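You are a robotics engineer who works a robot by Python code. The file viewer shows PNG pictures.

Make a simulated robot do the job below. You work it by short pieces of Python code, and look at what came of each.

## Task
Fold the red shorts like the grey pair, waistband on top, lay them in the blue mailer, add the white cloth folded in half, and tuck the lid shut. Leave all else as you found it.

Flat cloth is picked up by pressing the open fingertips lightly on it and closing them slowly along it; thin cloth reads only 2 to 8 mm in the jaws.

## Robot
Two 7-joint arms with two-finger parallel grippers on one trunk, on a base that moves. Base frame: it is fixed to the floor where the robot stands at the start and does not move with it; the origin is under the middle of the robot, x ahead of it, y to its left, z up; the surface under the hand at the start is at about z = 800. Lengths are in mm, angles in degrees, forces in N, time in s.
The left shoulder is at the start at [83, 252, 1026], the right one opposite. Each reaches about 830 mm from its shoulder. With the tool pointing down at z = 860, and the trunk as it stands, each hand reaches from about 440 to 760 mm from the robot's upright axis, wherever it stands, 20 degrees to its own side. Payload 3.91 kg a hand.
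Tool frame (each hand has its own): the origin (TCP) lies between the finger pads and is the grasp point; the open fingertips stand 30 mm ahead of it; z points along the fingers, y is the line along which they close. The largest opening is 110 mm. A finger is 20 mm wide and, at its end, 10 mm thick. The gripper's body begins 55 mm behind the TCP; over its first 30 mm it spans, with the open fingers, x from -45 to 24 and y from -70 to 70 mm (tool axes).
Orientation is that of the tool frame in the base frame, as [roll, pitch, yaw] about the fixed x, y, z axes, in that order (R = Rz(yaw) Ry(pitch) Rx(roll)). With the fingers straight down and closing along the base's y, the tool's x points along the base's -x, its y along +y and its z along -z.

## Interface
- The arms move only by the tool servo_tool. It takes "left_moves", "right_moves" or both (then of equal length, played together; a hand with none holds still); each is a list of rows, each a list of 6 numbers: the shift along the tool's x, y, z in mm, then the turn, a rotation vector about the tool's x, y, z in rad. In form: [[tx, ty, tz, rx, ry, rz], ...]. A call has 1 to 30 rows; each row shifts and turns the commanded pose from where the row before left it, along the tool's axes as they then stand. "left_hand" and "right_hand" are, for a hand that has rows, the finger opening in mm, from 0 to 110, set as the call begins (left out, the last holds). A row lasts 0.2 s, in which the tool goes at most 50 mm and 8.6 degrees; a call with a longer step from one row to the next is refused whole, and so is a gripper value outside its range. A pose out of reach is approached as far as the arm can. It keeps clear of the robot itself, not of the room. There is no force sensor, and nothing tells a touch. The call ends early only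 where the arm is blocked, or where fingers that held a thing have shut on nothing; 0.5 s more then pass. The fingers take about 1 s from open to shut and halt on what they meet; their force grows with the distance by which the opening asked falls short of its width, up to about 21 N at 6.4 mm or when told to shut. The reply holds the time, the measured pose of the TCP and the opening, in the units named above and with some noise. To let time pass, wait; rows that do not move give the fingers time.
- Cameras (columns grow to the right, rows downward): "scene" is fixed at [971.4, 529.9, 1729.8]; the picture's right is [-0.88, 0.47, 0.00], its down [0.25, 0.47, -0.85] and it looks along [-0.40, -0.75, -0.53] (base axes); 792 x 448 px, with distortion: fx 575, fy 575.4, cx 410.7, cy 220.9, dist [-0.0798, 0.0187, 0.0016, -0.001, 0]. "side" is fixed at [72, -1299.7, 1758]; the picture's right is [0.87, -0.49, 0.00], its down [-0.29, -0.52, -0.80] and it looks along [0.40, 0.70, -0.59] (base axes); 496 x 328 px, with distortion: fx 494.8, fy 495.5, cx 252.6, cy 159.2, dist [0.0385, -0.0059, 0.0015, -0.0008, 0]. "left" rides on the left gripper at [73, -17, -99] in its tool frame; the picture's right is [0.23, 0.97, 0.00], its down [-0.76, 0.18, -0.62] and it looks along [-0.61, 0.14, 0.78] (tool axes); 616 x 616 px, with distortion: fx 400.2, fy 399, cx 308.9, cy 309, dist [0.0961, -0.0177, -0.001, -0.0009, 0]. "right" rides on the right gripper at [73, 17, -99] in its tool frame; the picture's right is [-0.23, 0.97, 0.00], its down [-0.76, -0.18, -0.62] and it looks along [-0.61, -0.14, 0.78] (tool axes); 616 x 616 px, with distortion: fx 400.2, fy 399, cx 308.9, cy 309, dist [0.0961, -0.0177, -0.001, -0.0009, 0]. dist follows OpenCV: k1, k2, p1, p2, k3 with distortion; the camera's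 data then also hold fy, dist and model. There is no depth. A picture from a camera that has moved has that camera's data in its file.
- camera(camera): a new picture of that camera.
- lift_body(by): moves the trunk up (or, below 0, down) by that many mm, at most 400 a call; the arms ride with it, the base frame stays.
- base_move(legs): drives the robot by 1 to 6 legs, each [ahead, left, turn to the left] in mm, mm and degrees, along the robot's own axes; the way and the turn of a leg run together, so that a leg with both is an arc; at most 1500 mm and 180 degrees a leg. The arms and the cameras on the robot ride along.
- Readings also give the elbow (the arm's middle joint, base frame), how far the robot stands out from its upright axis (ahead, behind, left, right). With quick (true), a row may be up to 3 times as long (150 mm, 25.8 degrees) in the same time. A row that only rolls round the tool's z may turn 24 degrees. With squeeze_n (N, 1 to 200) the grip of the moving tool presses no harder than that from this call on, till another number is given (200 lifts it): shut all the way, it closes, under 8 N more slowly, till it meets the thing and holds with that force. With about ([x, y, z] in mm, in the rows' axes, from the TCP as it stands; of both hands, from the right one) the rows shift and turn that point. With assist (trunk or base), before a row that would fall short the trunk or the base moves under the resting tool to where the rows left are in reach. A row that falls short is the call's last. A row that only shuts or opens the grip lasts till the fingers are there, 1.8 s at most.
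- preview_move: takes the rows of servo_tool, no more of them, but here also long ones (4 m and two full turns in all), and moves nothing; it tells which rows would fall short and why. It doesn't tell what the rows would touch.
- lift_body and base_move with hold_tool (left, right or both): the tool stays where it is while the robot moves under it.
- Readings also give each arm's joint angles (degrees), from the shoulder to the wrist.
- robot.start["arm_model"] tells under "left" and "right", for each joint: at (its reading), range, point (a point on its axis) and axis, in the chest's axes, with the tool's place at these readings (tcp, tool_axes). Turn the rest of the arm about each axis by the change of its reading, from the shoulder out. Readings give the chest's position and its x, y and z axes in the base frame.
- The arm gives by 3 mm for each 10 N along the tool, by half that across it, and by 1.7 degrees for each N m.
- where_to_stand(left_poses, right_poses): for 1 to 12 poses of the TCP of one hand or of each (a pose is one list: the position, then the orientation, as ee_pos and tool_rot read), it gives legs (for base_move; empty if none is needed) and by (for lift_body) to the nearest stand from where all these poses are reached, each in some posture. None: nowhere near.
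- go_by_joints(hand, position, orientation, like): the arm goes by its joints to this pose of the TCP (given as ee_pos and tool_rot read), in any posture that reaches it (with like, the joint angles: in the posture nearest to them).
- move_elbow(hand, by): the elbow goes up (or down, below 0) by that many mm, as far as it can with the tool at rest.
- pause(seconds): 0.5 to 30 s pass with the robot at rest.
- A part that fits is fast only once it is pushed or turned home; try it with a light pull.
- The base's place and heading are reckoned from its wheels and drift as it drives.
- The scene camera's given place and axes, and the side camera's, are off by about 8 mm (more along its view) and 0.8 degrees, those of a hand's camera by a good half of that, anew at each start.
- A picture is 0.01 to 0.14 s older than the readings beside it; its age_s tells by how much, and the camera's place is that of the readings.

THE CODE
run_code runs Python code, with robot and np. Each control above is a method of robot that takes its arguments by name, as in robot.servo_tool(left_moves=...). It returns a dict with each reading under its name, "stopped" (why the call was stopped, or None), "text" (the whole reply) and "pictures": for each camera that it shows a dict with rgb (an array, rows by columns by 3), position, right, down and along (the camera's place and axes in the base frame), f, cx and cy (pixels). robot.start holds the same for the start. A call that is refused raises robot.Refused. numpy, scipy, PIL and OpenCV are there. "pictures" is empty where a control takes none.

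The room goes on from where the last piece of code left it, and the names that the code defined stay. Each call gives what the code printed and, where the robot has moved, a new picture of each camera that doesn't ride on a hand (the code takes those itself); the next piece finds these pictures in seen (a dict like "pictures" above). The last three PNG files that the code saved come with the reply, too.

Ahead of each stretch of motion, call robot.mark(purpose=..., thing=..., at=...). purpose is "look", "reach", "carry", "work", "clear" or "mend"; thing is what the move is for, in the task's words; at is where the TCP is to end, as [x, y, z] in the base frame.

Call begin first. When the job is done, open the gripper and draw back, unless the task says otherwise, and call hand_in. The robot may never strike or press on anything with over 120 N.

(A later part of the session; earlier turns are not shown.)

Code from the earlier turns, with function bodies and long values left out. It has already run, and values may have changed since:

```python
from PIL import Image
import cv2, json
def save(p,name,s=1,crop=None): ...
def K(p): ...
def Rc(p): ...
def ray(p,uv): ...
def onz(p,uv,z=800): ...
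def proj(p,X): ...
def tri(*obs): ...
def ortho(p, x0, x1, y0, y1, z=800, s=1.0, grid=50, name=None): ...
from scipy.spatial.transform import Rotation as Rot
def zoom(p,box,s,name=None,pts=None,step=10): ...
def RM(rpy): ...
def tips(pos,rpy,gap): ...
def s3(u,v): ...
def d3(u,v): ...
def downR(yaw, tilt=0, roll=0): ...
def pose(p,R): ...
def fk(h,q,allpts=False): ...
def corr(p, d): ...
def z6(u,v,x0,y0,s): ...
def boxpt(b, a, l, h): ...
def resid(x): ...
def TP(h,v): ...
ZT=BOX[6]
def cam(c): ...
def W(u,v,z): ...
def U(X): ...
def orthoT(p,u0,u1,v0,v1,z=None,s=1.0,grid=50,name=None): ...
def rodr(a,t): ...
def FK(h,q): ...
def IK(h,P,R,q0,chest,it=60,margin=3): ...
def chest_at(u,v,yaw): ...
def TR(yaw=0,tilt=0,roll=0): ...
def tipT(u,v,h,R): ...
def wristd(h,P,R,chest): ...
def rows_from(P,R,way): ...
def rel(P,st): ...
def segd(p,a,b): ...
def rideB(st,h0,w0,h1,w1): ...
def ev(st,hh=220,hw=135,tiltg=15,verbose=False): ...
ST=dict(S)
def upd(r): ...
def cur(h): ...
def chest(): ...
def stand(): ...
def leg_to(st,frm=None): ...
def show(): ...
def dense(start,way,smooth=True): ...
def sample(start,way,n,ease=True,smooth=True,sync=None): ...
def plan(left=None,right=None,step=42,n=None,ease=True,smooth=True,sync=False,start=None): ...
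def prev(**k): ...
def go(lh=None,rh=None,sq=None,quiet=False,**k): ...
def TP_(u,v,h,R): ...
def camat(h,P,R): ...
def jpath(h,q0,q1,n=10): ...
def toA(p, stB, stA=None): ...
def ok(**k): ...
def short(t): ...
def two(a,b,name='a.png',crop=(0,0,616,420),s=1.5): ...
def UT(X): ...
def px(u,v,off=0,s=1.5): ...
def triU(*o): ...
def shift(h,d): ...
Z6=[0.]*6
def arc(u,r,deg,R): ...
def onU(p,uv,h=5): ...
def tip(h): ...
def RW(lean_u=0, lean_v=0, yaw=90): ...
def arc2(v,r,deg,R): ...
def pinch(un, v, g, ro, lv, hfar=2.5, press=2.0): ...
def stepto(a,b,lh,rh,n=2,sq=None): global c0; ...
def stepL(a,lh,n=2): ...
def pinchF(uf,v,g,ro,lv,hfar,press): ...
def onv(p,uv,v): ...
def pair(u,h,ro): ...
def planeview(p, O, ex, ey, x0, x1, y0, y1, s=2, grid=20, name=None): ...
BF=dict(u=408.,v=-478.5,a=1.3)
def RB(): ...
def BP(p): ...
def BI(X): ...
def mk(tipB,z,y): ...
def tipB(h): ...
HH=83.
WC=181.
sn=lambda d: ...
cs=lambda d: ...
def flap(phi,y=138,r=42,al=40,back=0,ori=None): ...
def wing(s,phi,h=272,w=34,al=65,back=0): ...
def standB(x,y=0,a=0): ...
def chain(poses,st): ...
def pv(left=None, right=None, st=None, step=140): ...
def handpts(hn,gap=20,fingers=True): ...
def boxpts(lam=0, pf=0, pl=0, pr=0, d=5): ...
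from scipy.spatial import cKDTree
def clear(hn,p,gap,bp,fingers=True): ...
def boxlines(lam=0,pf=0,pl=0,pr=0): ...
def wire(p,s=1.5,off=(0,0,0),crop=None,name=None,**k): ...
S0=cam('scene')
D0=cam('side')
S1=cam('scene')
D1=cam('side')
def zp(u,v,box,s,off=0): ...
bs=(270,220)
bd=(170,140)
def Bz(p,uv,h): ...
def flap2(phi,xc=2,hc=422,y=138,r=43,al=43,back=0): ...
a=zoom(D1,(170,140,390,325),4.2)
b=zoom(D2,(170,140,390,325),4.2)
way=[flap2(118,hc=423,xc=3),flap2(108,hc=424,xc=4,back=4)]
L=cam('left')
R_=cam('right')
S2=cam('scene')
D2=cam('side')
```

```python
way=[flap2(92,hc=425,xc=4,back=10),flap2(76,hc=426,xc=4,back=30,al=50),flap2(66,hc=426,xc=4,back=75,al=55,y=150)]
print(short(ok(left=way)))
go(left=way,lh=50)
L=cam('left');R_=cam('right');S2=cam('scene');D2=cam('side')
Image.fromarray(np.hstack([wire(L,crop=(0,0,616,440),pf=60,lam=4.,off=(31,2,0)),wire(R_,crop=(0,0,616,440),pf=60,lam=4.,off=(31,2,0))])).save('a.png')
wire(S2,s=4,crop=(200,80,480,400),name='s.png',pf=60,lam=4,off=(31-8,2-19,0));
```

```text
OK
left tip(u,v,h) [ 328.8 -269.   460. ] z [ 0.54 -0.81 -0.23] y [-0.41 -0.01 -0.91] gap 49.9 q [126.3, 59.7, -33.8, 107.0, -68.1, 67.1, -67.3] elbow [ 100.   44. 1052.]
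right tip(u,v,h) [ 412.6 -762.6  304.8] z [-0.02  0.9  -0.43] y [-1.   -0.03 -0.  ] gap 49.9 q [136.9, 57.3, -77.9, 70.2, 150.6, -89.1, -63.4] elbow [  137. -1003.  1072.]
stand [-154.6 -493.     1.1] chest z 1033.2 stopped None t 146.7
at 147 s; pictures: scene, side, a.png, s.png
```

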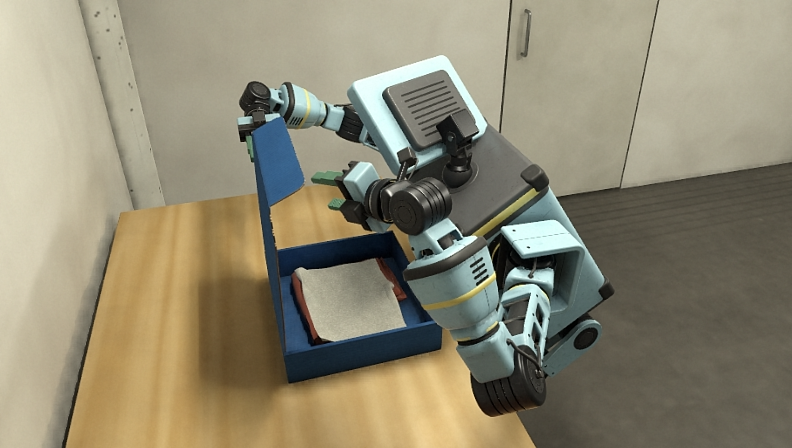

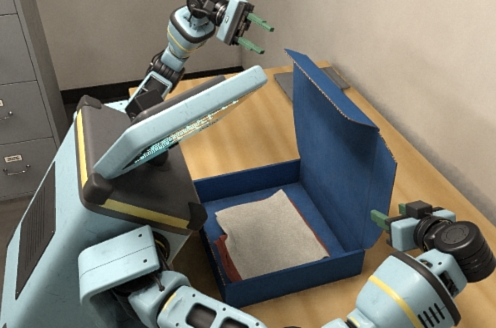

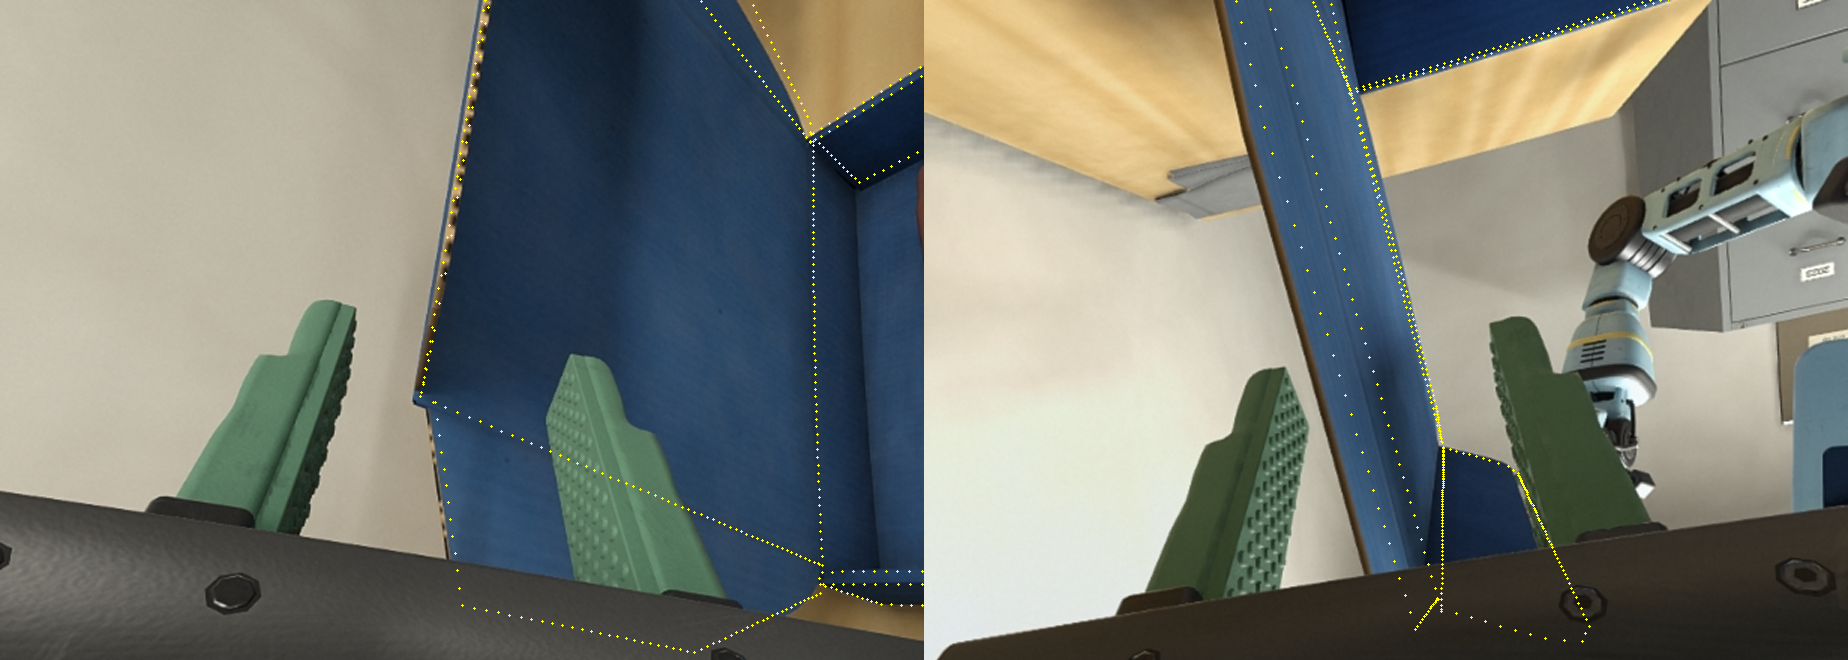

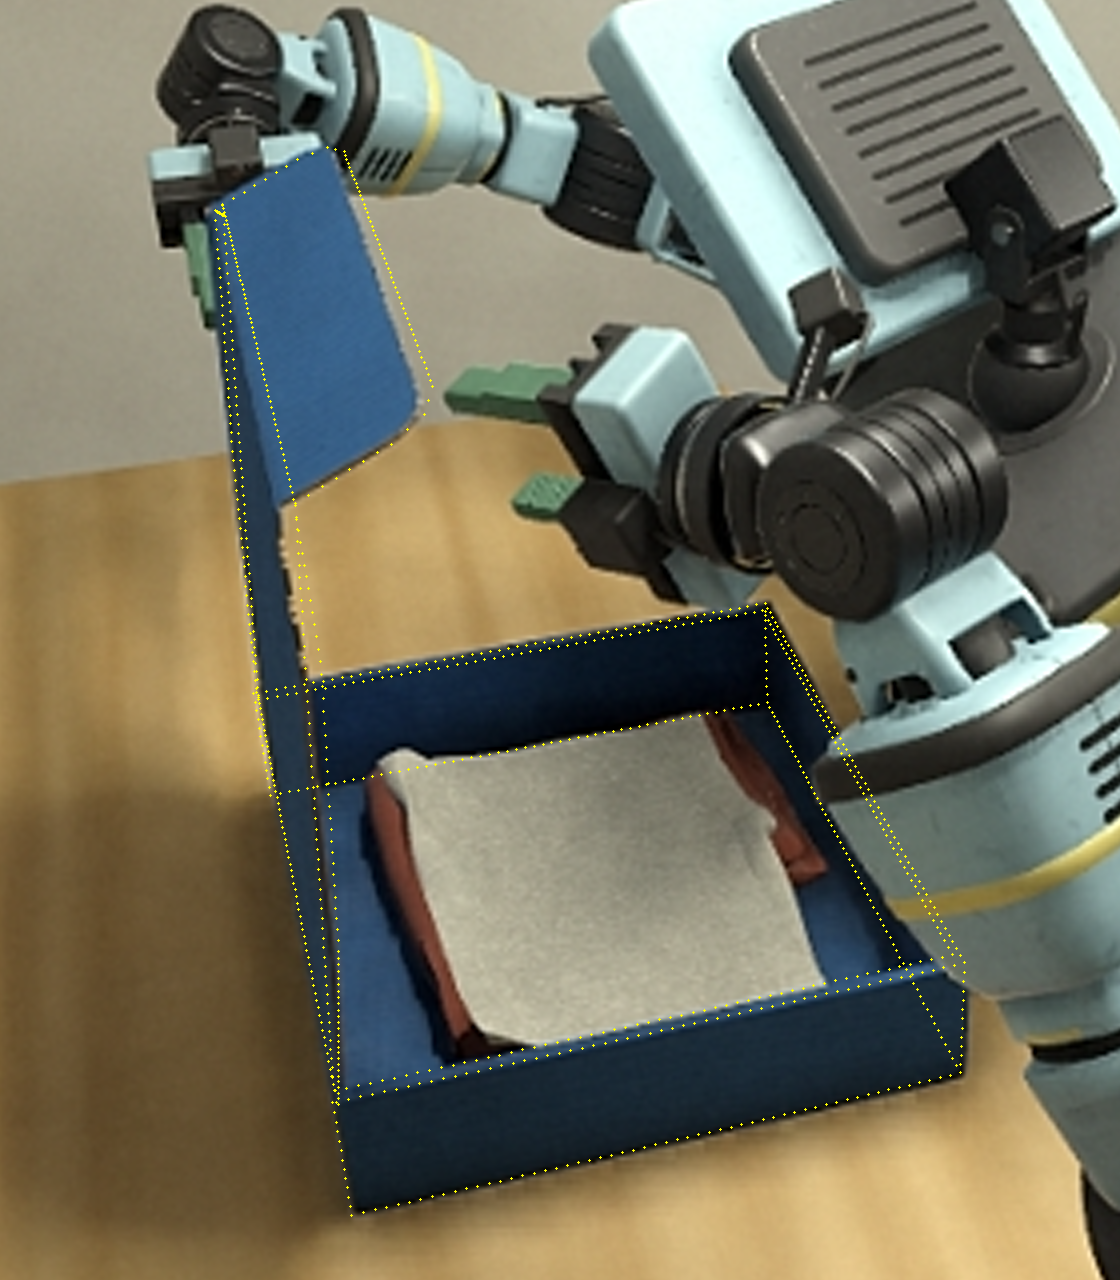

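```python
BF0=dict(BF)
p=U(BP([31,2,0]));BF['u'],BF['v']=float(p[0]),float(p[1]);print(BF)
def lidview(p,lam,off=(0,0,0),a0=-20,a1=400,y0=-280,y1=280,s=2,name=None):
    e=np.array([-sn(lam),0,cs(lam)]);O=np.array([0,0,HH])+np.array(off)
    A,Yy=np.meshgrid(np.arange(a1,a0,-1/s),np.arange(y1,y0,-1/s),indexing='ij')
    B=O+A[...,None]*e+Yy[...,None]*np.array([0,1.,0]);X=W(BF['u'],BF['v'],ZT)+B.reshape(-1,3)@RB().T
    uv=proj(p,X).reshape(A.shape+(2,)).astype(np.float32)
    im=cv2.remap(np.ascontiguousarray(p['rgb']).astype(np.uint8),uv[...,0],uv[...,1],cv2.INTER_CUBIC)
    for a in range(int(np.ceil(a0/20))*20,a1,20):
        r=int((a1-a)*s);im[r:r+1,::4]=(255,255,0);cv2.putText(im,str(a),(2,r-2),0,.35,(255,255,0),1)
    for y in range(int(np.ceil(y0/20))*20,y1,20):
        c=int((y1-y)*s);im[::4,c:c+1]=(255,255,0);cv2.putText(im,str(y),(c+1,12),0,.33,(255,255,0),1)
    if name: Image.fromarray(im).save(name)
    return im
a=lidview(D2,2.5,off=(-10,-24,0),y0=-290,y1=-130,s=2.4);b=lidview(L,2.5,y0=130,y1=290,s=2.4);c=lidview(L,2.5,y0=-290,y1=-130,s=2.4)
Image.fromarray(np.hstack([b,a,c])).save('d.png')
Image.fromarray(np.hstack([wire(L,crop=(0,0,616,440),pf=61,lam=2.5),wire(R_,crop=(0,0,616,440),pf=61,lam=2.5)])).save('a.png')
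```

```text
{'u': 438.94664622185803, 'v': -475.7972074405983, 'a': 1.3}
at 147 s; pictures: d.png, a.png
```

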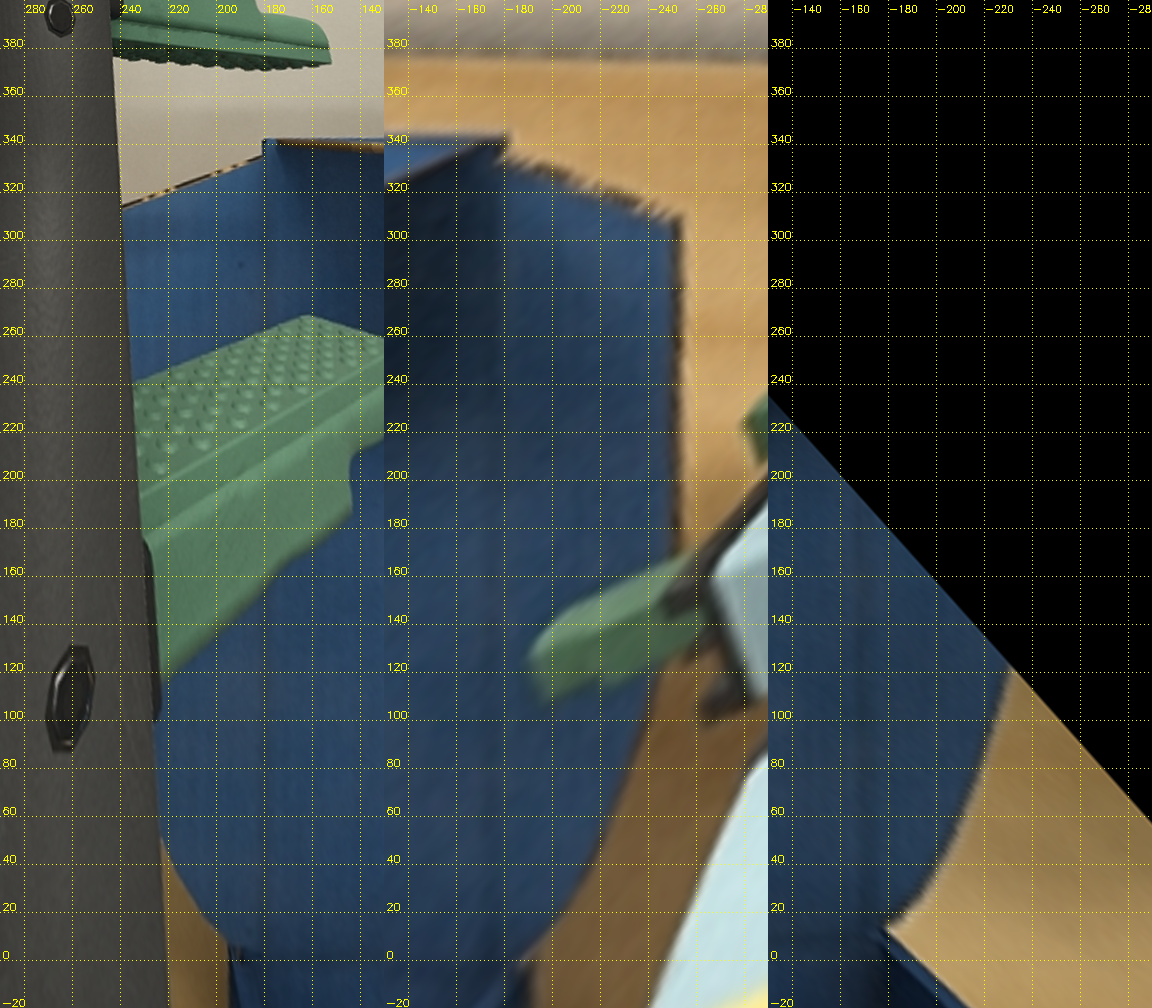

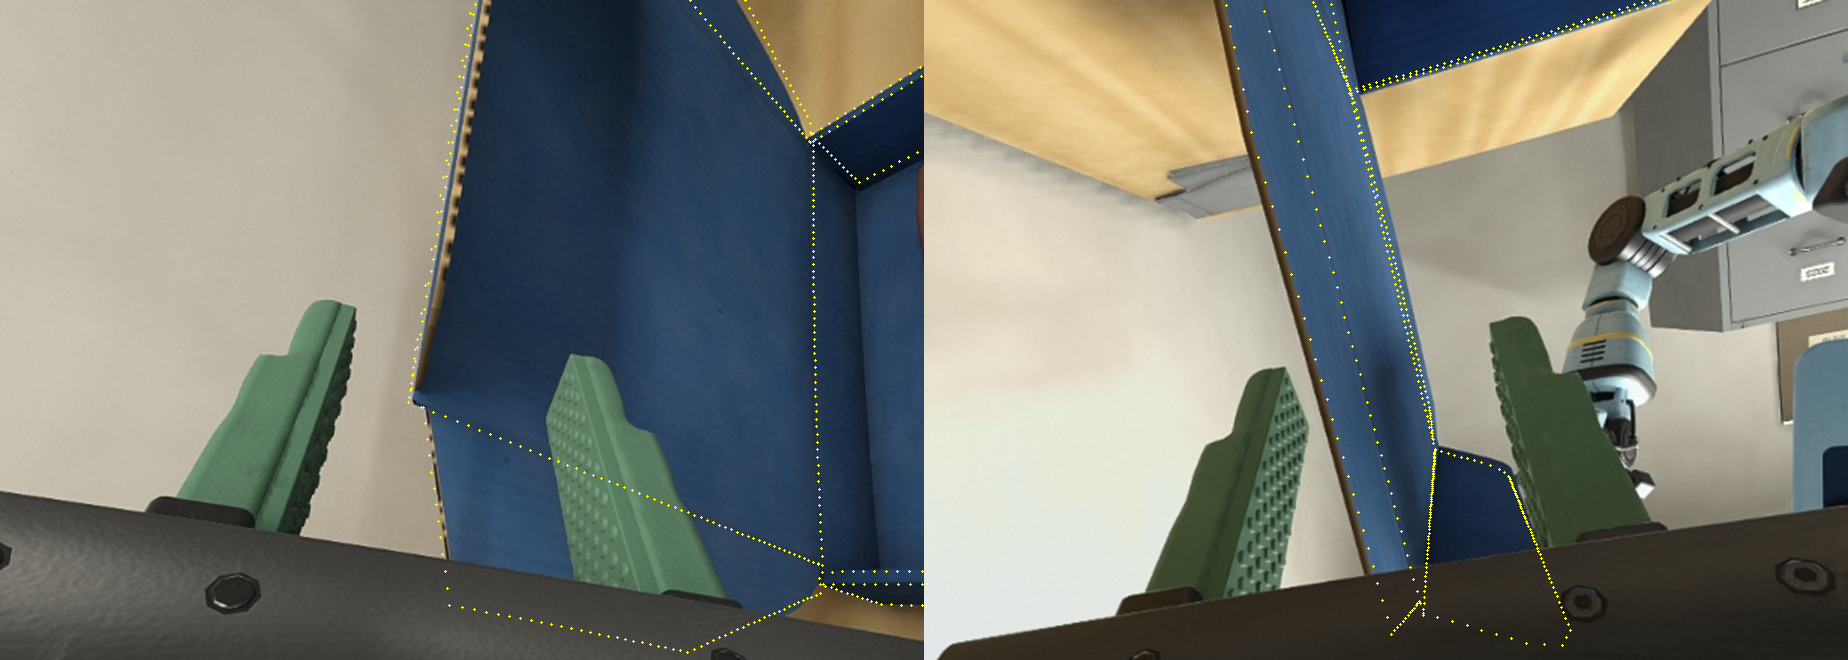

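```python
def lidax(lam): return np.array([-sn(lam),0,cs(lam)]),np.array([-cs(lam),0,-sn(lam)])
def wing2(s,phi,lam,a=280,w=40,al=45,back=0,off=(0,0,0),flip=None,wc=None):
    e,nn=lidax(lam);Y=np.array([0,1.,0]);ew=cs(phi)*s*Y+sn(phi)*nn;inn=cs(phi)*nn-sn(phi)*s*Y
    z=-sn(al)*ew-cs(al)*e;f=s if flip is None else flip
    return mk(np.array([0,0,HH])+np.array(off)+a*e+s*(wc or WC)*Y+w*ew-back*z,z,f*inn)
def hmin(hn,p,gap=4):
    X=p[0]+handpts(hn,gap)@p[1].T;B=(X-W(BF['u'],BF['v'],ZT))@RB();m=B[:,0]>-420
    return round(float(B[m,2].min()))
for a,w,al in((280,40,45),(284,36,40),(285,42,50),(290,40,38)):
    print('---',a,w,al)
    for ph,lam in((0,2.5),(45,20),(70,22),(93,25),(93,55),(93,62),(92,68),(92,71)):
        p=wing2(1,ph,lam,a,w,al);c=clear('left',p,4,boxpts(lam=lam,pf=61,pl=ph,pr=ph));c2=clear('left',p,30,boxpts(lam=lam,pf=61,pl=ph,pr=ph))
        print(ph,lam,'flap',c['flap'],'walls',c['walls'],c2['walls'],'lid',c['lid'],'table',hmin('left',p))
```

```text
--- 280 40 45
0 2.5 flap 67 walls 274 274 lid 35 table 355
45 20 flap 54 walls 242 239 lid 34 table 324
70 22 flap 39 walls 232 232 lid 34 table 313
93 25 flap 26 walls 223 223 lid 32 table 305
93 55 flap 26 walls 64 64 lid 32 table 139
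93 62 flap 26 walls 23 23 lid 32 table 91
92 68 flap 27 walls 4 4 lid 33 table 45
92 71 flap 27 walls 2 2 lid 33 table 23
--- 284 36 40
0 2.5 flap 60 walls 278 278 lid 30 table 360
45 20 flap 42 walls 247 244 lid 30 table 330
70 22 flap 25 walls 240 239 lid 29 table 323
93 25 flap 12 walls 233 233 lid 28 table 316
93 55 flap 12 walls 79 79 lid 28 table 156
93 62 flap 12 walls 38 38 lid 28 table 107
92 68 flap 14 walls 4 4 lid 28 table 66
92 71 flap 14 walls 2 2 lid 28 table 45
--- 285 42 50
0 2.5 flap 65 walls 279 278 lid 38 table 360
45 20 flap 63 walls 239 239 lid 37 table 320
70 22 flap 46 walls 227 227 lid 36 table 309
93 25 flap 32 walls 219 219 lid 35 table 301
93 55 flap 32 walls 57 57 lid 35 table 127
93 62 flap 32 walls 17 17 lid 35 table 76
92 68 flap 33 walls 2 2 lid 35 table 33
92 71 flap 33 walls 1 1 lid 35 table 11
--- 290 40 38
0 2.5 flap 59 walls 285 285 lid 34 table 366
45 20 flap 43 walls 252 249 lid 34 table 335
70 22 flap 24 walls 245 243 lid 33 table 328
93 25 flap 10 walls 237 237 lid 32 table 320
93 55 flap 10 walls 83 83 lid 32 table 161
93 62 flap 10 walls 41 41 lid 32 table 111
92 68 flap 10 walls 9 9 lid 32 table 69
92 71 flap 10 walls 10 10 lid 32 table 48
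at 147 s; pictures: none, as the robot has not moved
```

```python
GP=dict(a=287,w=40,al=40)
for ph,lam in((93,25),(92,63),(92,65),(92,66)):
    p=wing2(1,ph,lam,**GP);print(lam,clear('left',p,4,boxpts(lam=lam,pf=61,pl=ph,pr=ph)),hmin('left',p))
print({k:ST[k] for k in ST if 'allow' in k})
def rollz(p,deg): return (p[0],p[1]@Rot.from_euler('z',deg,degrees=True).as_matrix())
def seq(s,x0,h1=(45,20)):
    pre=[wing2(s,0,2.5,back=62,**GP),wing2(s,0,2.5,**GP),wing2(s,h1[0]/2,h1[1]/2+1,**GP),wing2(s,*h1,**GP)]
    post=[wing2(s,*h1,**GP),wing2(s,70,22,**GP),wing2(s,93,26,**GP),wing2(s,93,38,**GP),wing2(s,93,52,off=(-14,0,0),**GP),wing2(s,92,65,off=(-30,0,0),**GP)]
    return pre+chain(post,standB(x0))
c=cur('right')
for x0 in(-860,-900,-940):
    tl=pv(left=seq(1,x0));tr=pv(right=[rollz(c,90)]+[rollz(c,170)]+seq(-1,x0))
    print(x0,short(tl),'|',short(tr))
print(tl[:600]);print(tr[:600])
```

```text
25 {'lid': 32, 'flap': 14, 'lw': 2, 'rw': 286, 'walls': 234} 317
63 {'lid': 32, 'flap': 15, 'lw': 2, 'rw': 289, 'walls': 31} 99
65 {'lid': 32, 'flap': 15, 'lw': 2, 'rw': 289, 'walls': 19} 85
66 {'lid': 32, 'flap': 15, 'lw': 2, 'rw': 289, 'walls': 14} 78
{"left joints allow a turn about the tool's z of": [110.0, -250.0], "right joints allow a turn about the tool's z of": [240.0, -120.0]}
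-860 l:joint 1, 5 at its end (1 is at the shoulder); short by 24.0 | r:joint 1, 7 at its end (1 is at the shoulder); short by 38.0
-900 l:joint 1, 5 at its end (1 is at the shoulder); short by 26.0 | r:joint 1, 7 at its end (1 is at the shoulder); short by 38.0
-940 l:joint 1, 5 at its end (1 is at the shoulder); short by 26.0 | r:joint 1, 7 at its end (1 is at the shoulder); short by 38.0
left hand would fall short: row 9, 10 (row 9: joint 1, 5 at its end (1 is at the shoulder); short by 26.0 mm and 4.0 degrees; another posture of the arm reaches the last pose; with assist the robot looks for a place from which the rows are in reach)
right hand would fall short: row 6, 7, 8, 9, 10, 11, 12 (row 6: joint 1, 7 at its end (1 is at the shoulder); short by 38.0 mm and 13.0 degrees; another posture of the arm reaches the last pose; with assist the robot looks for a place from which the rows are in reach)
at 147 s; pictures: scene, side
```

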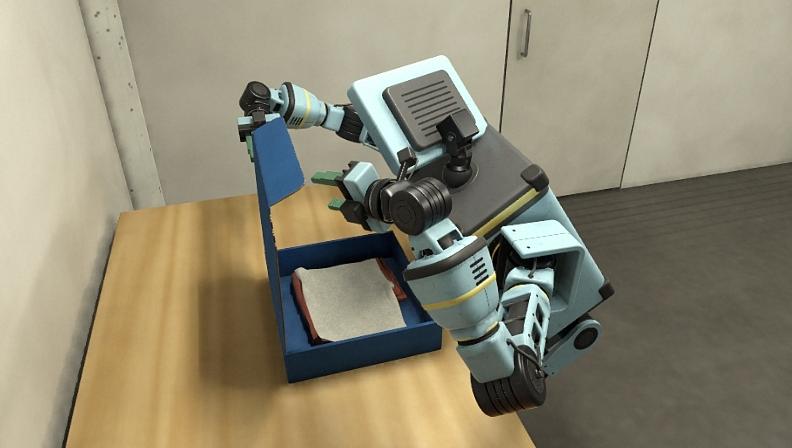

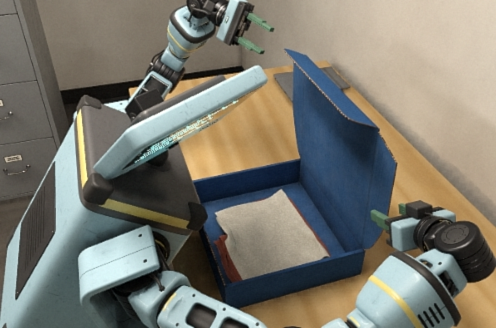

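```python
CH=chest()
def swivel_solutions(h,p,q0,ch=CH,q3s=(-110,-90,-70,-50,-30,-10,10)):
    # solve with joint 3 held at given values, no limits
    out=[]
    c,C=ch;Pc=C.T@(p[0]-c);Rc_=C.T@p[1]
    for q3 in q3s:
        q=np.array(q0,float);q[2]=q3
        for k in range(150):
            pp,r,pts,ax=FK(h,q);e=np.r_[Pc-pp,200*Rot.from_matrix(Rc_@r.T).as_rotvec()]
            n=np.linalg.norm(e)
            if n<.3: break
            J=np.vstack([np.cross(ax,pp-pts).T,200*ax.T]);J[:,2]=0
            q=q+np.degrees(J.T@np.linalg.solve(J@J.T+50*np.eye(6),e*min(1,50/n)))
        q=(q+180)%360-180
        if q[5]<0: q[4]+=180;q[5]*=-1;q[6]+=180;q=(q+180)%360-180
        el=BI((FK(h,q)[2]@C.T+c)[3])
        out.append((q.round(),round(n),el.round()))
    return out
ql=ST['left_joint angles']
for i,p in enumerate(seq(1,-900)):
    print('pose',i)
    for q,n,el in swivel_solutions('left',p,ql,q3s=(-90,-60,-30,0)): print('   ',q,n,el)
```

```text
pose 0
    [161.  33. -90.  38. -43. 111. -62.] 0 [-270.  403.  402.]
    [152.  31. -60.  38. -66. 118. -57.] 0 [-249.  395.  376.]
    [145.  24. -30.  38. -91. 128. -54.] 0 [-227.  372.  357.]
    [ 142.   15.    0.   38. -122.  138.  -58.] 0 [-211.  335.  351.]
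pose 1
    [157.  39. -90.  57. -42.  99. -56.] 0 [-273.  432.  376.]
    [144.  36. -60.  57. -62. 109. -49.] 0 [-244.  421.  334.]
    [133.  27. -30.  57. -84. 122. -44.] 0 [-212.  384.  298.]
    [ 129.   13.    0.   57. -114.  137.  -47.] 0 [-188.  321.  282.]
pose 2
    [164.  59. -90.  97. -55.  75. -24.] 0 [-355.  517.  353.]
    [142.  55. -60.  97. -67.  87. -18.] 0 [-313.  508.  305.]
    [124.  44. -30.  97. -81. 104. -13.] 0 [-257.  467.  251.]
    [ 116.   18.    0.   97. -105.  132.  -14.] 0 [-192.  351.  210.]
pose 3
    [170.  70. -90. 127. -78.  65.  16.] 0 [-409.  551.  329.]
    [144.  67. -60. 127. -83.  75.  18.] 0 [-370.  546.  293.]
    [121.  56. -30. 127. -90.  92.  19.] 0 [-309.  516.  241.]
    [ 109.   21.    0.  127. -110.  131.   11.] 0 [-201.  366.  173.]
pose 4
    [149.  32. -90.  56. -72.  57. -26.] 0 [-237.  400.  348.]
    [136.  29. -60.  56. -96.  69. -24.] 0 [-214.  387.  299.]
    [ 126.   20.  -30.   56. -120.   82.  -29.] 0 [-192.  348.  258.]
    [ 122.    6.    0.   56. -148.   94.  -39.] 0 [-177.  283.  240.]
pose 5
    [ 148.   37.  -90.   79. -106.   55.   28.] 0 [-248.  422.  342.]
    [ 131.   33.  -60.   79. -122.   70.   20.] 0 [-218.  405.  272.]
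    [ 116.   20.  -30.   79. -141.   84.    7.] 0 [-190.  347.  207.]
    [ 111.   -1.    0.   79. -169.   94.  -14.] 0 [-179.  240.  176.]
pose 6
    [ 147.   33.  -90.   89. -129.   69.   67.] 0 [-236.  405.  339.]
    [ 127.   29.  -60.   89. -144.   82.   52.] 0 [-205.  384.  254.]
    [ 110.   13.  -30.   89. -166.   93.   31.] 0 [-185.  308.  172.]
    [104. -13.   0.  89. 165.  92.   2.] 0 [-196.  174.  138.]
pose 7
    [ 139.   41.  -90.  110. -152.   74.   83.] 0 [-247.  444.  296.]
    [ 116.   36.  -60.  110. -161.   82.   63.] 0 [-225.  422.  197.]
    [  95.   17.  -30.  110. -176.   88.   36.] 0 [-216.  332.   90.]
    [ 86. -19.   0. 110. 161.  82.  -4.] 0 [-246.  141.   52.]
pose 8
    [124.  46. -90. 127. 177.  83.  93.] 0 [-255.  465.  222.]
    [ 97.  40. -60. 127. 171.  81.  71.] 0 [-262.  444.  116.]
    [ 73.  19. -30. 127. 165.  74.  40.] 0 [-289.  344.   -6.]
    [   6. -152.    0.  127. -163.   64. -161.] 0 [-343.   92.  471.]
pose 9
    [103.  47. -90. 130. 144.  85.  96.] 0 [-276.  471.  136.]
    [ 77.  42. -60. 130. 139.  72.  79.] 0 [-319.  450.   39.]
    [ 52.  20. -30. 130. 140.  51.  52.] 0 [-388.  350.  -68.]
    [ -13. -151.    0.  130. -153.   97. -160.] 0 [-276.   86.  401.]
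at 147 s; pictures: none, as the robot has not moved
```

```python
HF=424.;WC=180.
for GP in (dict(a=195,w=34,al=65),dict(a=200,w=34,al=50),dict(a=190,w=36,al=40)):
    for pm in(110,120):
        out=[]
        for s,hn in((1,'left'),(-1,'right')):
            way=[wing2(s,0,2.7,back=72,flip=1,**GP),wing2(s,0,2.7,flip=1,**GP)]+[wing2(s,p,2.7,flip=1,**GP) for p in np.linspace(0,pm,9)[1:]]
            out.append(short(pv(**{hn:way})))
            out.append(clear(hn,way[-1],4,boxpts(lam=2.7,pf=61,pl=pm,pr=pm)))
        print(GP,pm,out)
```

```text
{'a': 195, 'w': 34, 'al': 65} 110 ['OK', {'lid': 24, 'flap': 51, 'lw': 2, 'rw': 220, 'walls': 183}, 'OK', {'lid': 24, 'flap': 91, 'lw': 220, 'rw': 2, 'walls': 159}]
{'a': 195, 'w': 34, 'al': 65} 120 ['OK', {'lid': 19, 'flap': 47, 'lw': 2, 'rw': 180, 'walls': 183}, 'OK', {'lid': 19, 'flap': 82, 'lw': 181, 'rw': 2, 'walls': 173}]
{'a': 200, 'w': 34, 'al': 50} 110 ['OK', {'lid': 22, 'flap': 14, 'lw': 2, 'rw': 220, 'walls': 190}, 'OK', {'lid': 22, 'flap': 53, 'lw': 220, 'rw': 1, 'walls': 190}]
{'a': 200, 'w': 34, 'al': 50} 120 ['OK', {'lid': 18, 'flap': 9, 'lw': 2, 'rw': 182, 'walls': 191}, 'OK', {'lid': 18, 'flap': 44, 'lw': 184, 'rw': 1, 'walls': 191}]
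{'a': 190, 'w': 36, 'al': 40} 110 ['OK', {'lid': 22, 'flap': 3, 'lw': 2, 'rw': 221, 'walls': 181}, 'OK', {'lid': 22, 'flap': 41, 'lw': 221, 'rw': 1, 'walls': 181}]
{'a': 190, 'w': 36, 'al': 40} 120 ['OK', {'lid': 18, 'flap': 2, 'lw': 2, 'rw': 185, 'walls': 182}, 'OK', {'lid': 14, 'flap': 30, 'lw': 187, 'rw': 1, 'walls': 182}]
at 147 s; pictures: scene, side
```

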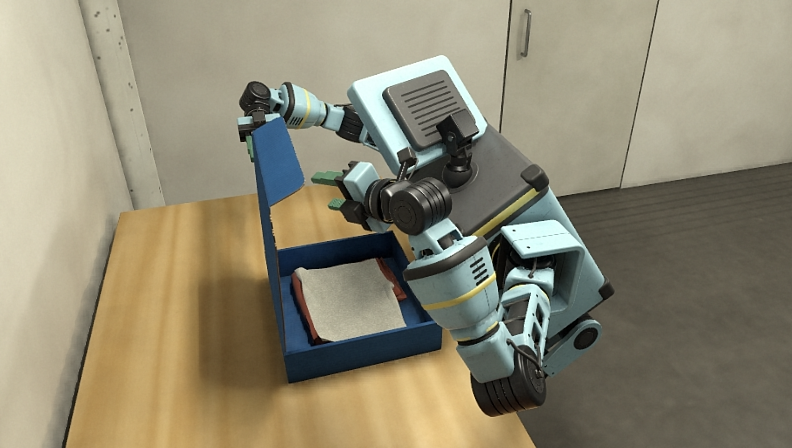

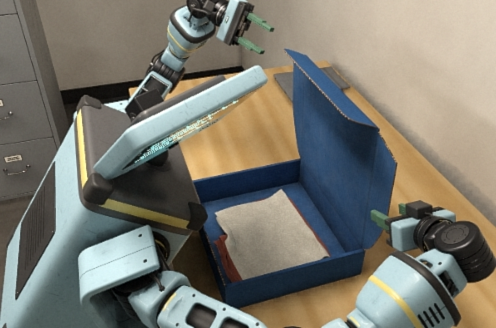

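```python
from scipy.spatial.transform import Slerp
GP=dict(a=195,w=35,al=62,flip=1)
def blend(p,q,t): 
    R=Slerp([0,1],Rot.from_matrix([p[1],q[1]]))([t]).as_matrix()[0];tp=(1-t)*(p[0]+30*p[1][:,2])+t*(q[0]+30*q[1][:,2]);return (tp-30*R[:,2],R)
def shiftB(p,d): return (p[0]+RB()@np.array(d,float),p[1])
def pathclear(hn,way,gap,bp,st=None,n=25):
    ps=sample(st or cur(hn),way,n,False,True,None);cs_=[clear(hn,p,gap,bp) for p in ps]
    return {k:min(c[k] for c in cs_) for k in cs_[0]}
Lpre=wing2(1,0,2.7,back=72,**GP);Rpre=wing2(-1,0,2.7,back=72,**GP)
Lmid=shiftB(blend(cur('left'),Lpre,.5),[-15,55,0])
bp=boxpts(lam=2.7,pf=61)
print(pathclear('left',[Lmid,Lpre],50,bp),pathclear('right',[Rpre],50,bp))
for pm in(112,116,120):
    ways={hn:([Lmid] if s==1 else [blend(cur('right'),Rpre,.5)])+[wing2(s,0,2.7,back=72,**GP),wing2(s,0,2.7,**GP)]+[wing2(s,p,2.7,**GP) for p in np.linspace(0,pm,11)[1:]] for s,hn in((1,'left'),(-1,'right'))}
    t=pv(**ways);print(pm,t[:400])
    A=ways['left'][-1];B_=ways['right'][-1]
    print(cKDTree(A[0]+handpts('left',4)@A[1].T).query(B_[0]+handpts('right',4)@B_[1].T)[0].min())
```

```text
{'lid': 98, 'flap': 59, 'lw': 31, 'rw': 409, 'walls': 236} {'lid': 96, 'flap': 143, 'lw': 455, 'rw': 26, 'walls': 234}
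112 every row is in reach
73.53930390692943
116 every row is in reach
39.67572363693022
120 every row is in reach
7.372731042488287
at 147 s; pictures: scene, side
```

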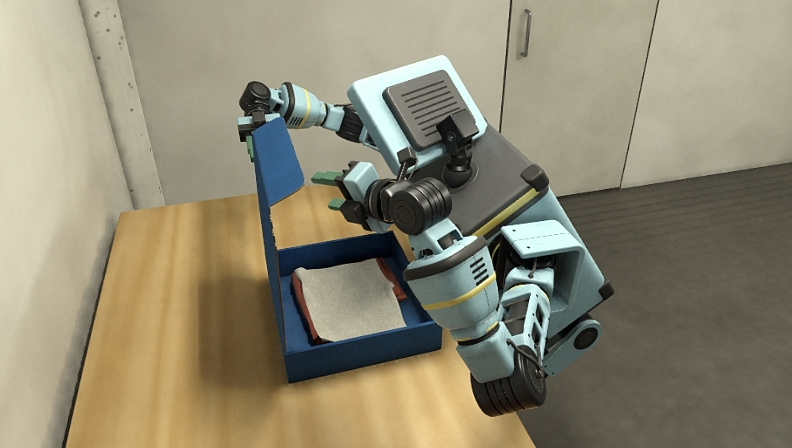

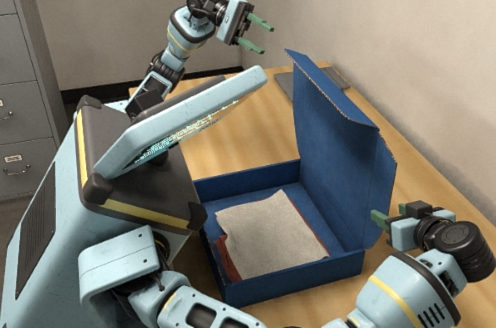

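```python
robot.mark(purpose='reach',thing='side wings of the mailer lid',at=[float(x) for x in wing2(1,0,2.7,**GP)[0]])
Lpre=wing2(1,0,2.7,back=58,**GP);Rpre=wing2(-1,0,2.7,back=58,**GP)
wl=[Lmid,wing2(1,0,2.7,back=85,**GP),Lpre]
print(pathclear('left',wl,50,bp),short(ok(left=wl,right=[Rpre])))
go(left=wl,right=[Rpre],lh=44,rh=44)
L=cam('left');R_=cam('right')
Image.fromarray(np.hstack([wire(L,crop=(0,0,616,440),pf=61,lam=2.7),wire(R_,crop=(0,0,616,440),pf=61,lam=2.7)])).save('a.png')
```

```text
{'lid': 86, 'flap': 59, 'lw': 26, 'rw': 409, 'walls': 225} OK
left tip(u,v,h) [ 422.6 -210.3  304.5] z [ 0.04 -0.88 -0.47] y [-1.   -0.02 -0.04] gap 44.0 q [120.8, 47.8, -45.4, 66.8, -51.5, 97.6, -55.3] elbow [ 159.   -1. 1029.]
right tip(u,v,h) [ 434.6 -741.8  304.9] z [ 0.    0.88 -0.47] y [-1.   -0.03 -0.05] gap 44.0 q [134.8, 52.5, -73.1, 67.3, 144.2, -88.9, -63.4] elbow [ 158. -984. 1072.]
stand [-154.6 -493.     1.1] chest z 1034.8 stopped None t 149.2
at 149 s; pictures: scene, side, a.png
```

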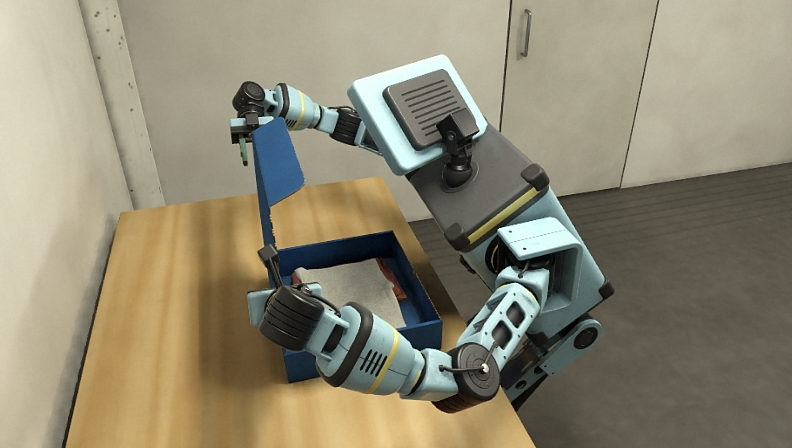

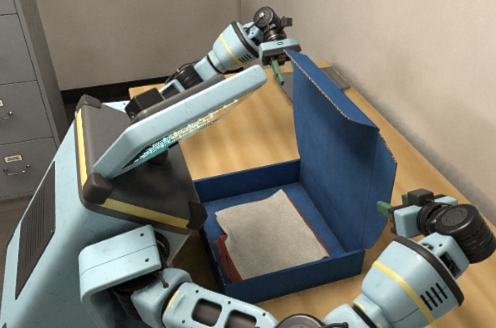

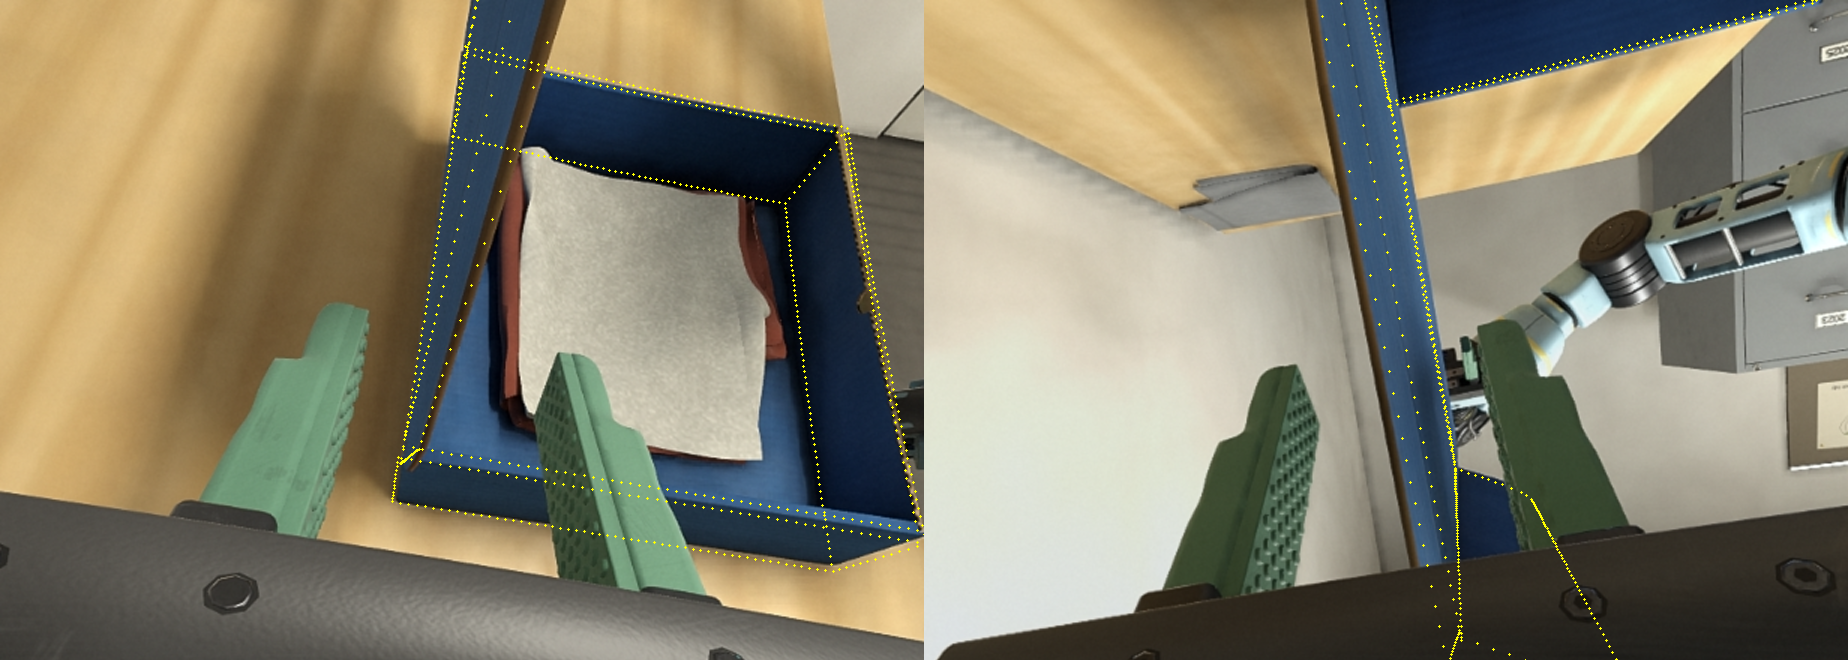

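```python
go(left=[wing2(1,0,2.7,**GP)],right=[wing2(-1,0,2.7,off=(1,0,0),**GP)],lh=30,rh=30,step=30,quiet=True)
r=upd(robot.servo_tool(left_moves=[Z6],right_moves=[Z6],left_hand=0,right_hand=0));print(ST['left_finger_gap'],ST['right_finger_gap'],tipB('left'),tipB('right'))
if min(ST['left_finger_gap'],ST['right_finger_gap'])>1:
    robot.mark(purpose='work',thing='side wings of the mailer lid',at=[float(x) for x in wing2(1,115,2.7,**GP)[0]])
    ph=np.linspace(0,70,8)[1:]
    wl=[wing2(1,p,2.7,off=(0,0,-1.5*min(1,p/30)),**GP) for p in ph];wr=[wing2(-1,p,2.7,off=(1,0,-1.5*min(1,p/30)),**GP) for p in ph]
    go(left=wl,right=wr,sync=True)
    L=cam('left');R_=cam('right')
    Image.fromarray(np.hstack([wire(L,crop=(0,0,616,440),pf=61,lam=2.7,pl=70,pr=70),wire(R_,crop=(0,0,616,440),pf=61,lam=2.7,pl=70,pr=70)])).save('a.png')
    wire(cam('scene'),s=4,crop=(200,80,480,400),name='s.png',pf=61,lam=2.7,pl=70,pr=70,off=(-8,-19,0));
```

```text
2.6 2.6 [ -8.8 215.6 278.4] [  -8.  -215.9  278.1]
left tip(u,v,h) [ 390.9 -285.6  277. ] z [ 0.87 -0.28 -0.41] y [-0.32 -0.95 -0.02] gap 2.6 q [122.6, 59.9, -56.9, 132.9, -121.6, 73.7, 53.0] elbow [ 108.   41. 1032.]
right tip(u,v,h) [ 399.9 -668.5  278.4] z [ 0.85  0.33 -0.42] y [-0.37  0.93 -0.02] gap 2.6 q [151.4, 62.7, -89.8, 132.3, 60.6, -60.4, 61.4] elbow [  100. -1021.  1103.]
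stand [-154.6 -493.     1.1] chest z 1033.3 stopped None t 153.3
at 153 s; pictures: scene, side, a.png, s.png
```

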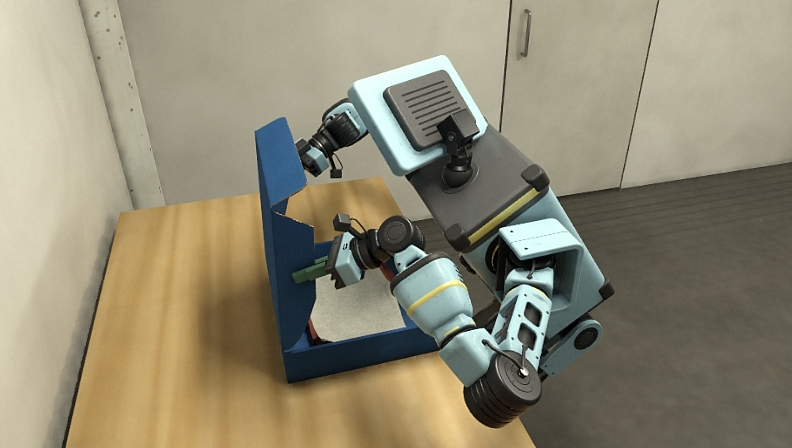

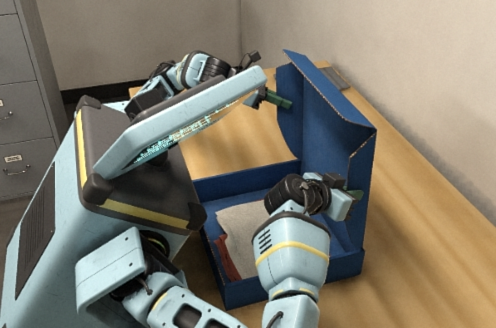

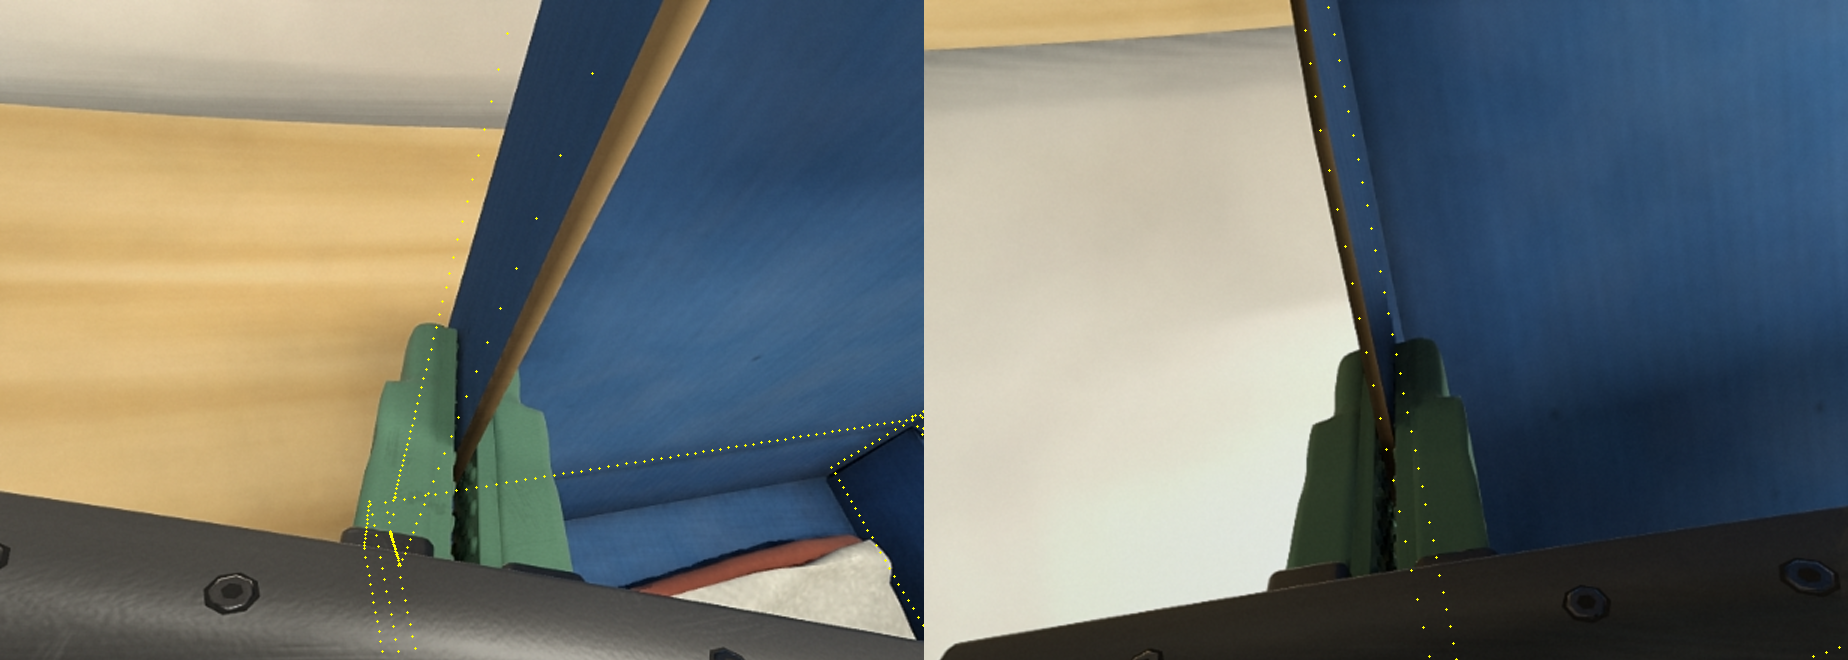

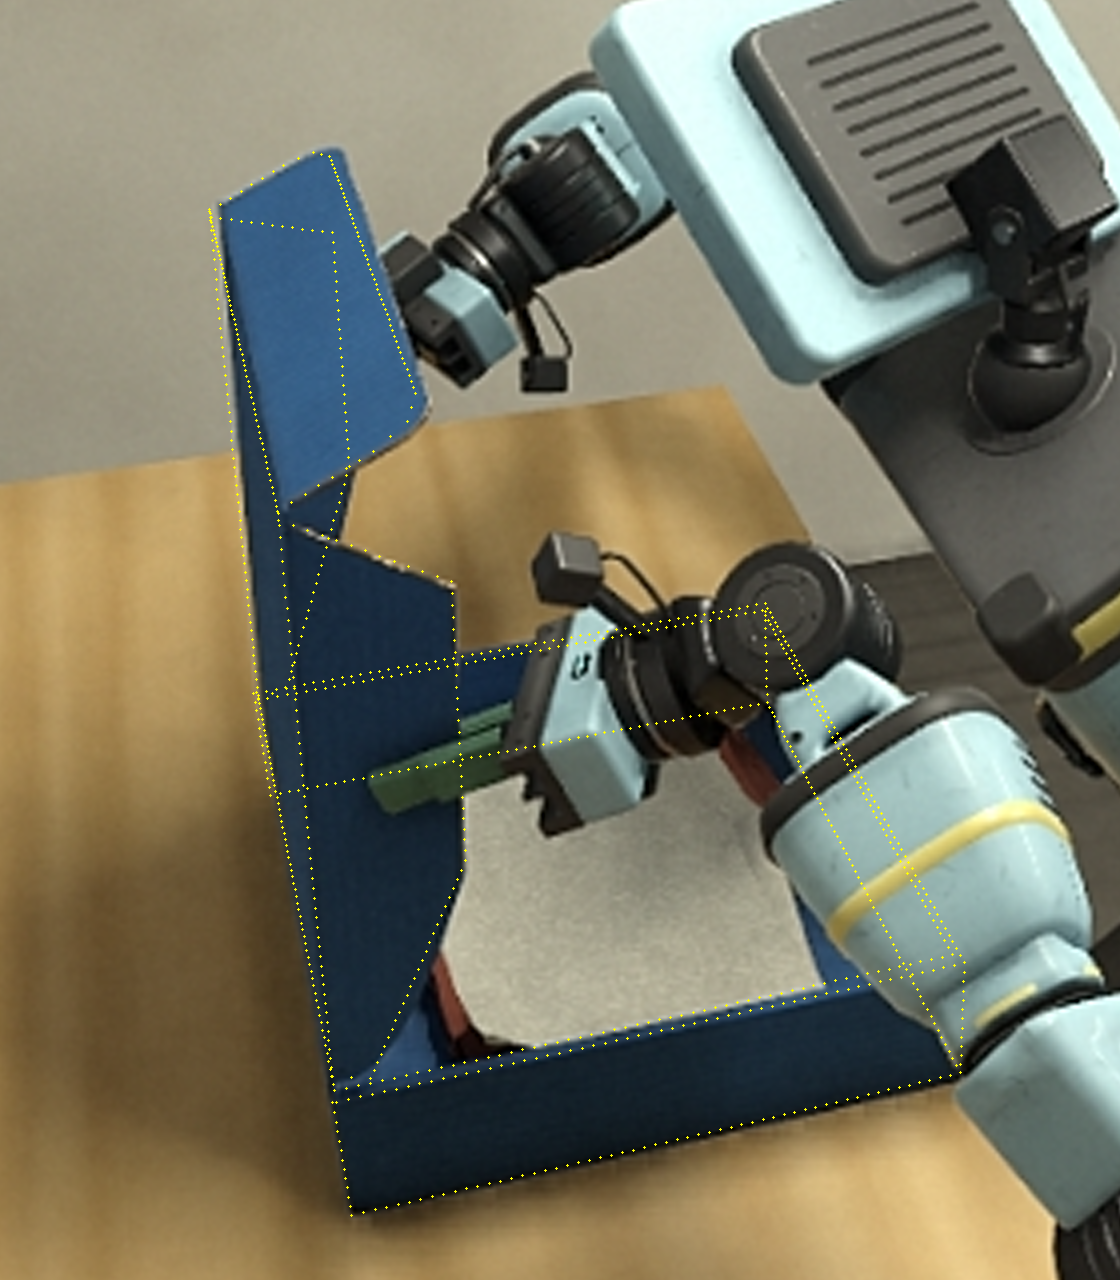

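```python
ph=np.linspace(70,115,6)[1:]
wl=[wing2(1,p,2.7,off=(0,-1,-1.5),**GP) for p in ph];wr=[wing2(-1,p,2.7,off=(1,0,-1.5),**GP) for p in ph]
t=short(ok(left=wl,right=wr,sync=True));print(t)
if t=='OK':
    r=go(left=wl,right=wr,sync=True)
    wire(cam('scene'),s=4,crop=(200,80,480,400),name='s.png',pf=61,lam=2.7,pl=115,pr=115,off=(-8,-19,0));
    if not r['stopped']:
        def outw(s): return [wing2(s,100,2.7,back=2,**GP),wing2(s,83,2.7,back=8,**GP),wing2(s,66,2.7,back=28,**GP),wing2(s,52,2.7,back=75,**GP)]
        t=short(ok(left=outw(1),right=outw(-1),sync=True));print(t)
        if t=='OK':
            robot.mark(purpose='clear',thing='side wings of the mailer lid',at=[float(x) for x in outw(1)[-1][0]])
            go(left=outw(1),right=outw(-1),sync=True,lh=50,rh=50)
            L=cam('left');R_=cam('right')
            Image.fromarray(np.hstack([wire(L,crop=(0,0,616,440),pf=61,lam=2.7,pl=55,pr=55),wire(R_,crop=(0,0,616,440),pf=61,lam=2.7,pl=55,pr=55)])).save('a.png')
            wire(cam('scene'),s=4,crop=(200,80,480,400),name='s2.png',pf=61,lam=2.7,pl=55,pr=55,off=(-8,-19,0));
```

```text
OK
left tip(u,v,h) [ 393.7 -311.4  276.9] z [ 0.82  0.39 -0.42] y [ 0.44 -0.9   0.02] gap 2.6 q [148.4, 30.5, -87.3, 122.3, -127.5, 114.9, 102.2] elbow [ 197.  -90. 1145.]
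right tip(u,v,h) [ 401.7 -640.   276.9] z [ 0.83 -0.36 -0.43] y [0.4  0.91 0.02] gap 2.6 q [154.0, 28.6, -93.3, 121.0, 56.6, -111.0, 106.2] elbow [ 205. -870. 1171.]
stand [-154.6 -493.     1.1] chest z 1032.7 stopped None t 155.0
OK
left tip(u,v,h) [ 345.1 -237.   305.9] z [ 0.72 -0.53 -0.45] y [-0.6  -0.8  -0.02] gap 50.6 q [145.2, 78.9, -75.4, 127.4, -83.5, 53.7, 18.9] elbow [   2.   85. 1061.]
right tip(u,v,h) [ 357.5 -722.   304.9] z [ 0.7   0.56 -0.45] y [-0.63  0.78 -0.01] gap 50.2 q [146.6, 78.1, -77.5, 127.3, 96.1, -52.8, 19.4] elbow [   28. -1060.  1064.]
stand [-154.6 -493.     1.1] chest z 1032.8 stopped None t 157.2
at 157 s; pictures: scene, side, s.png, a.png, s2.png
```

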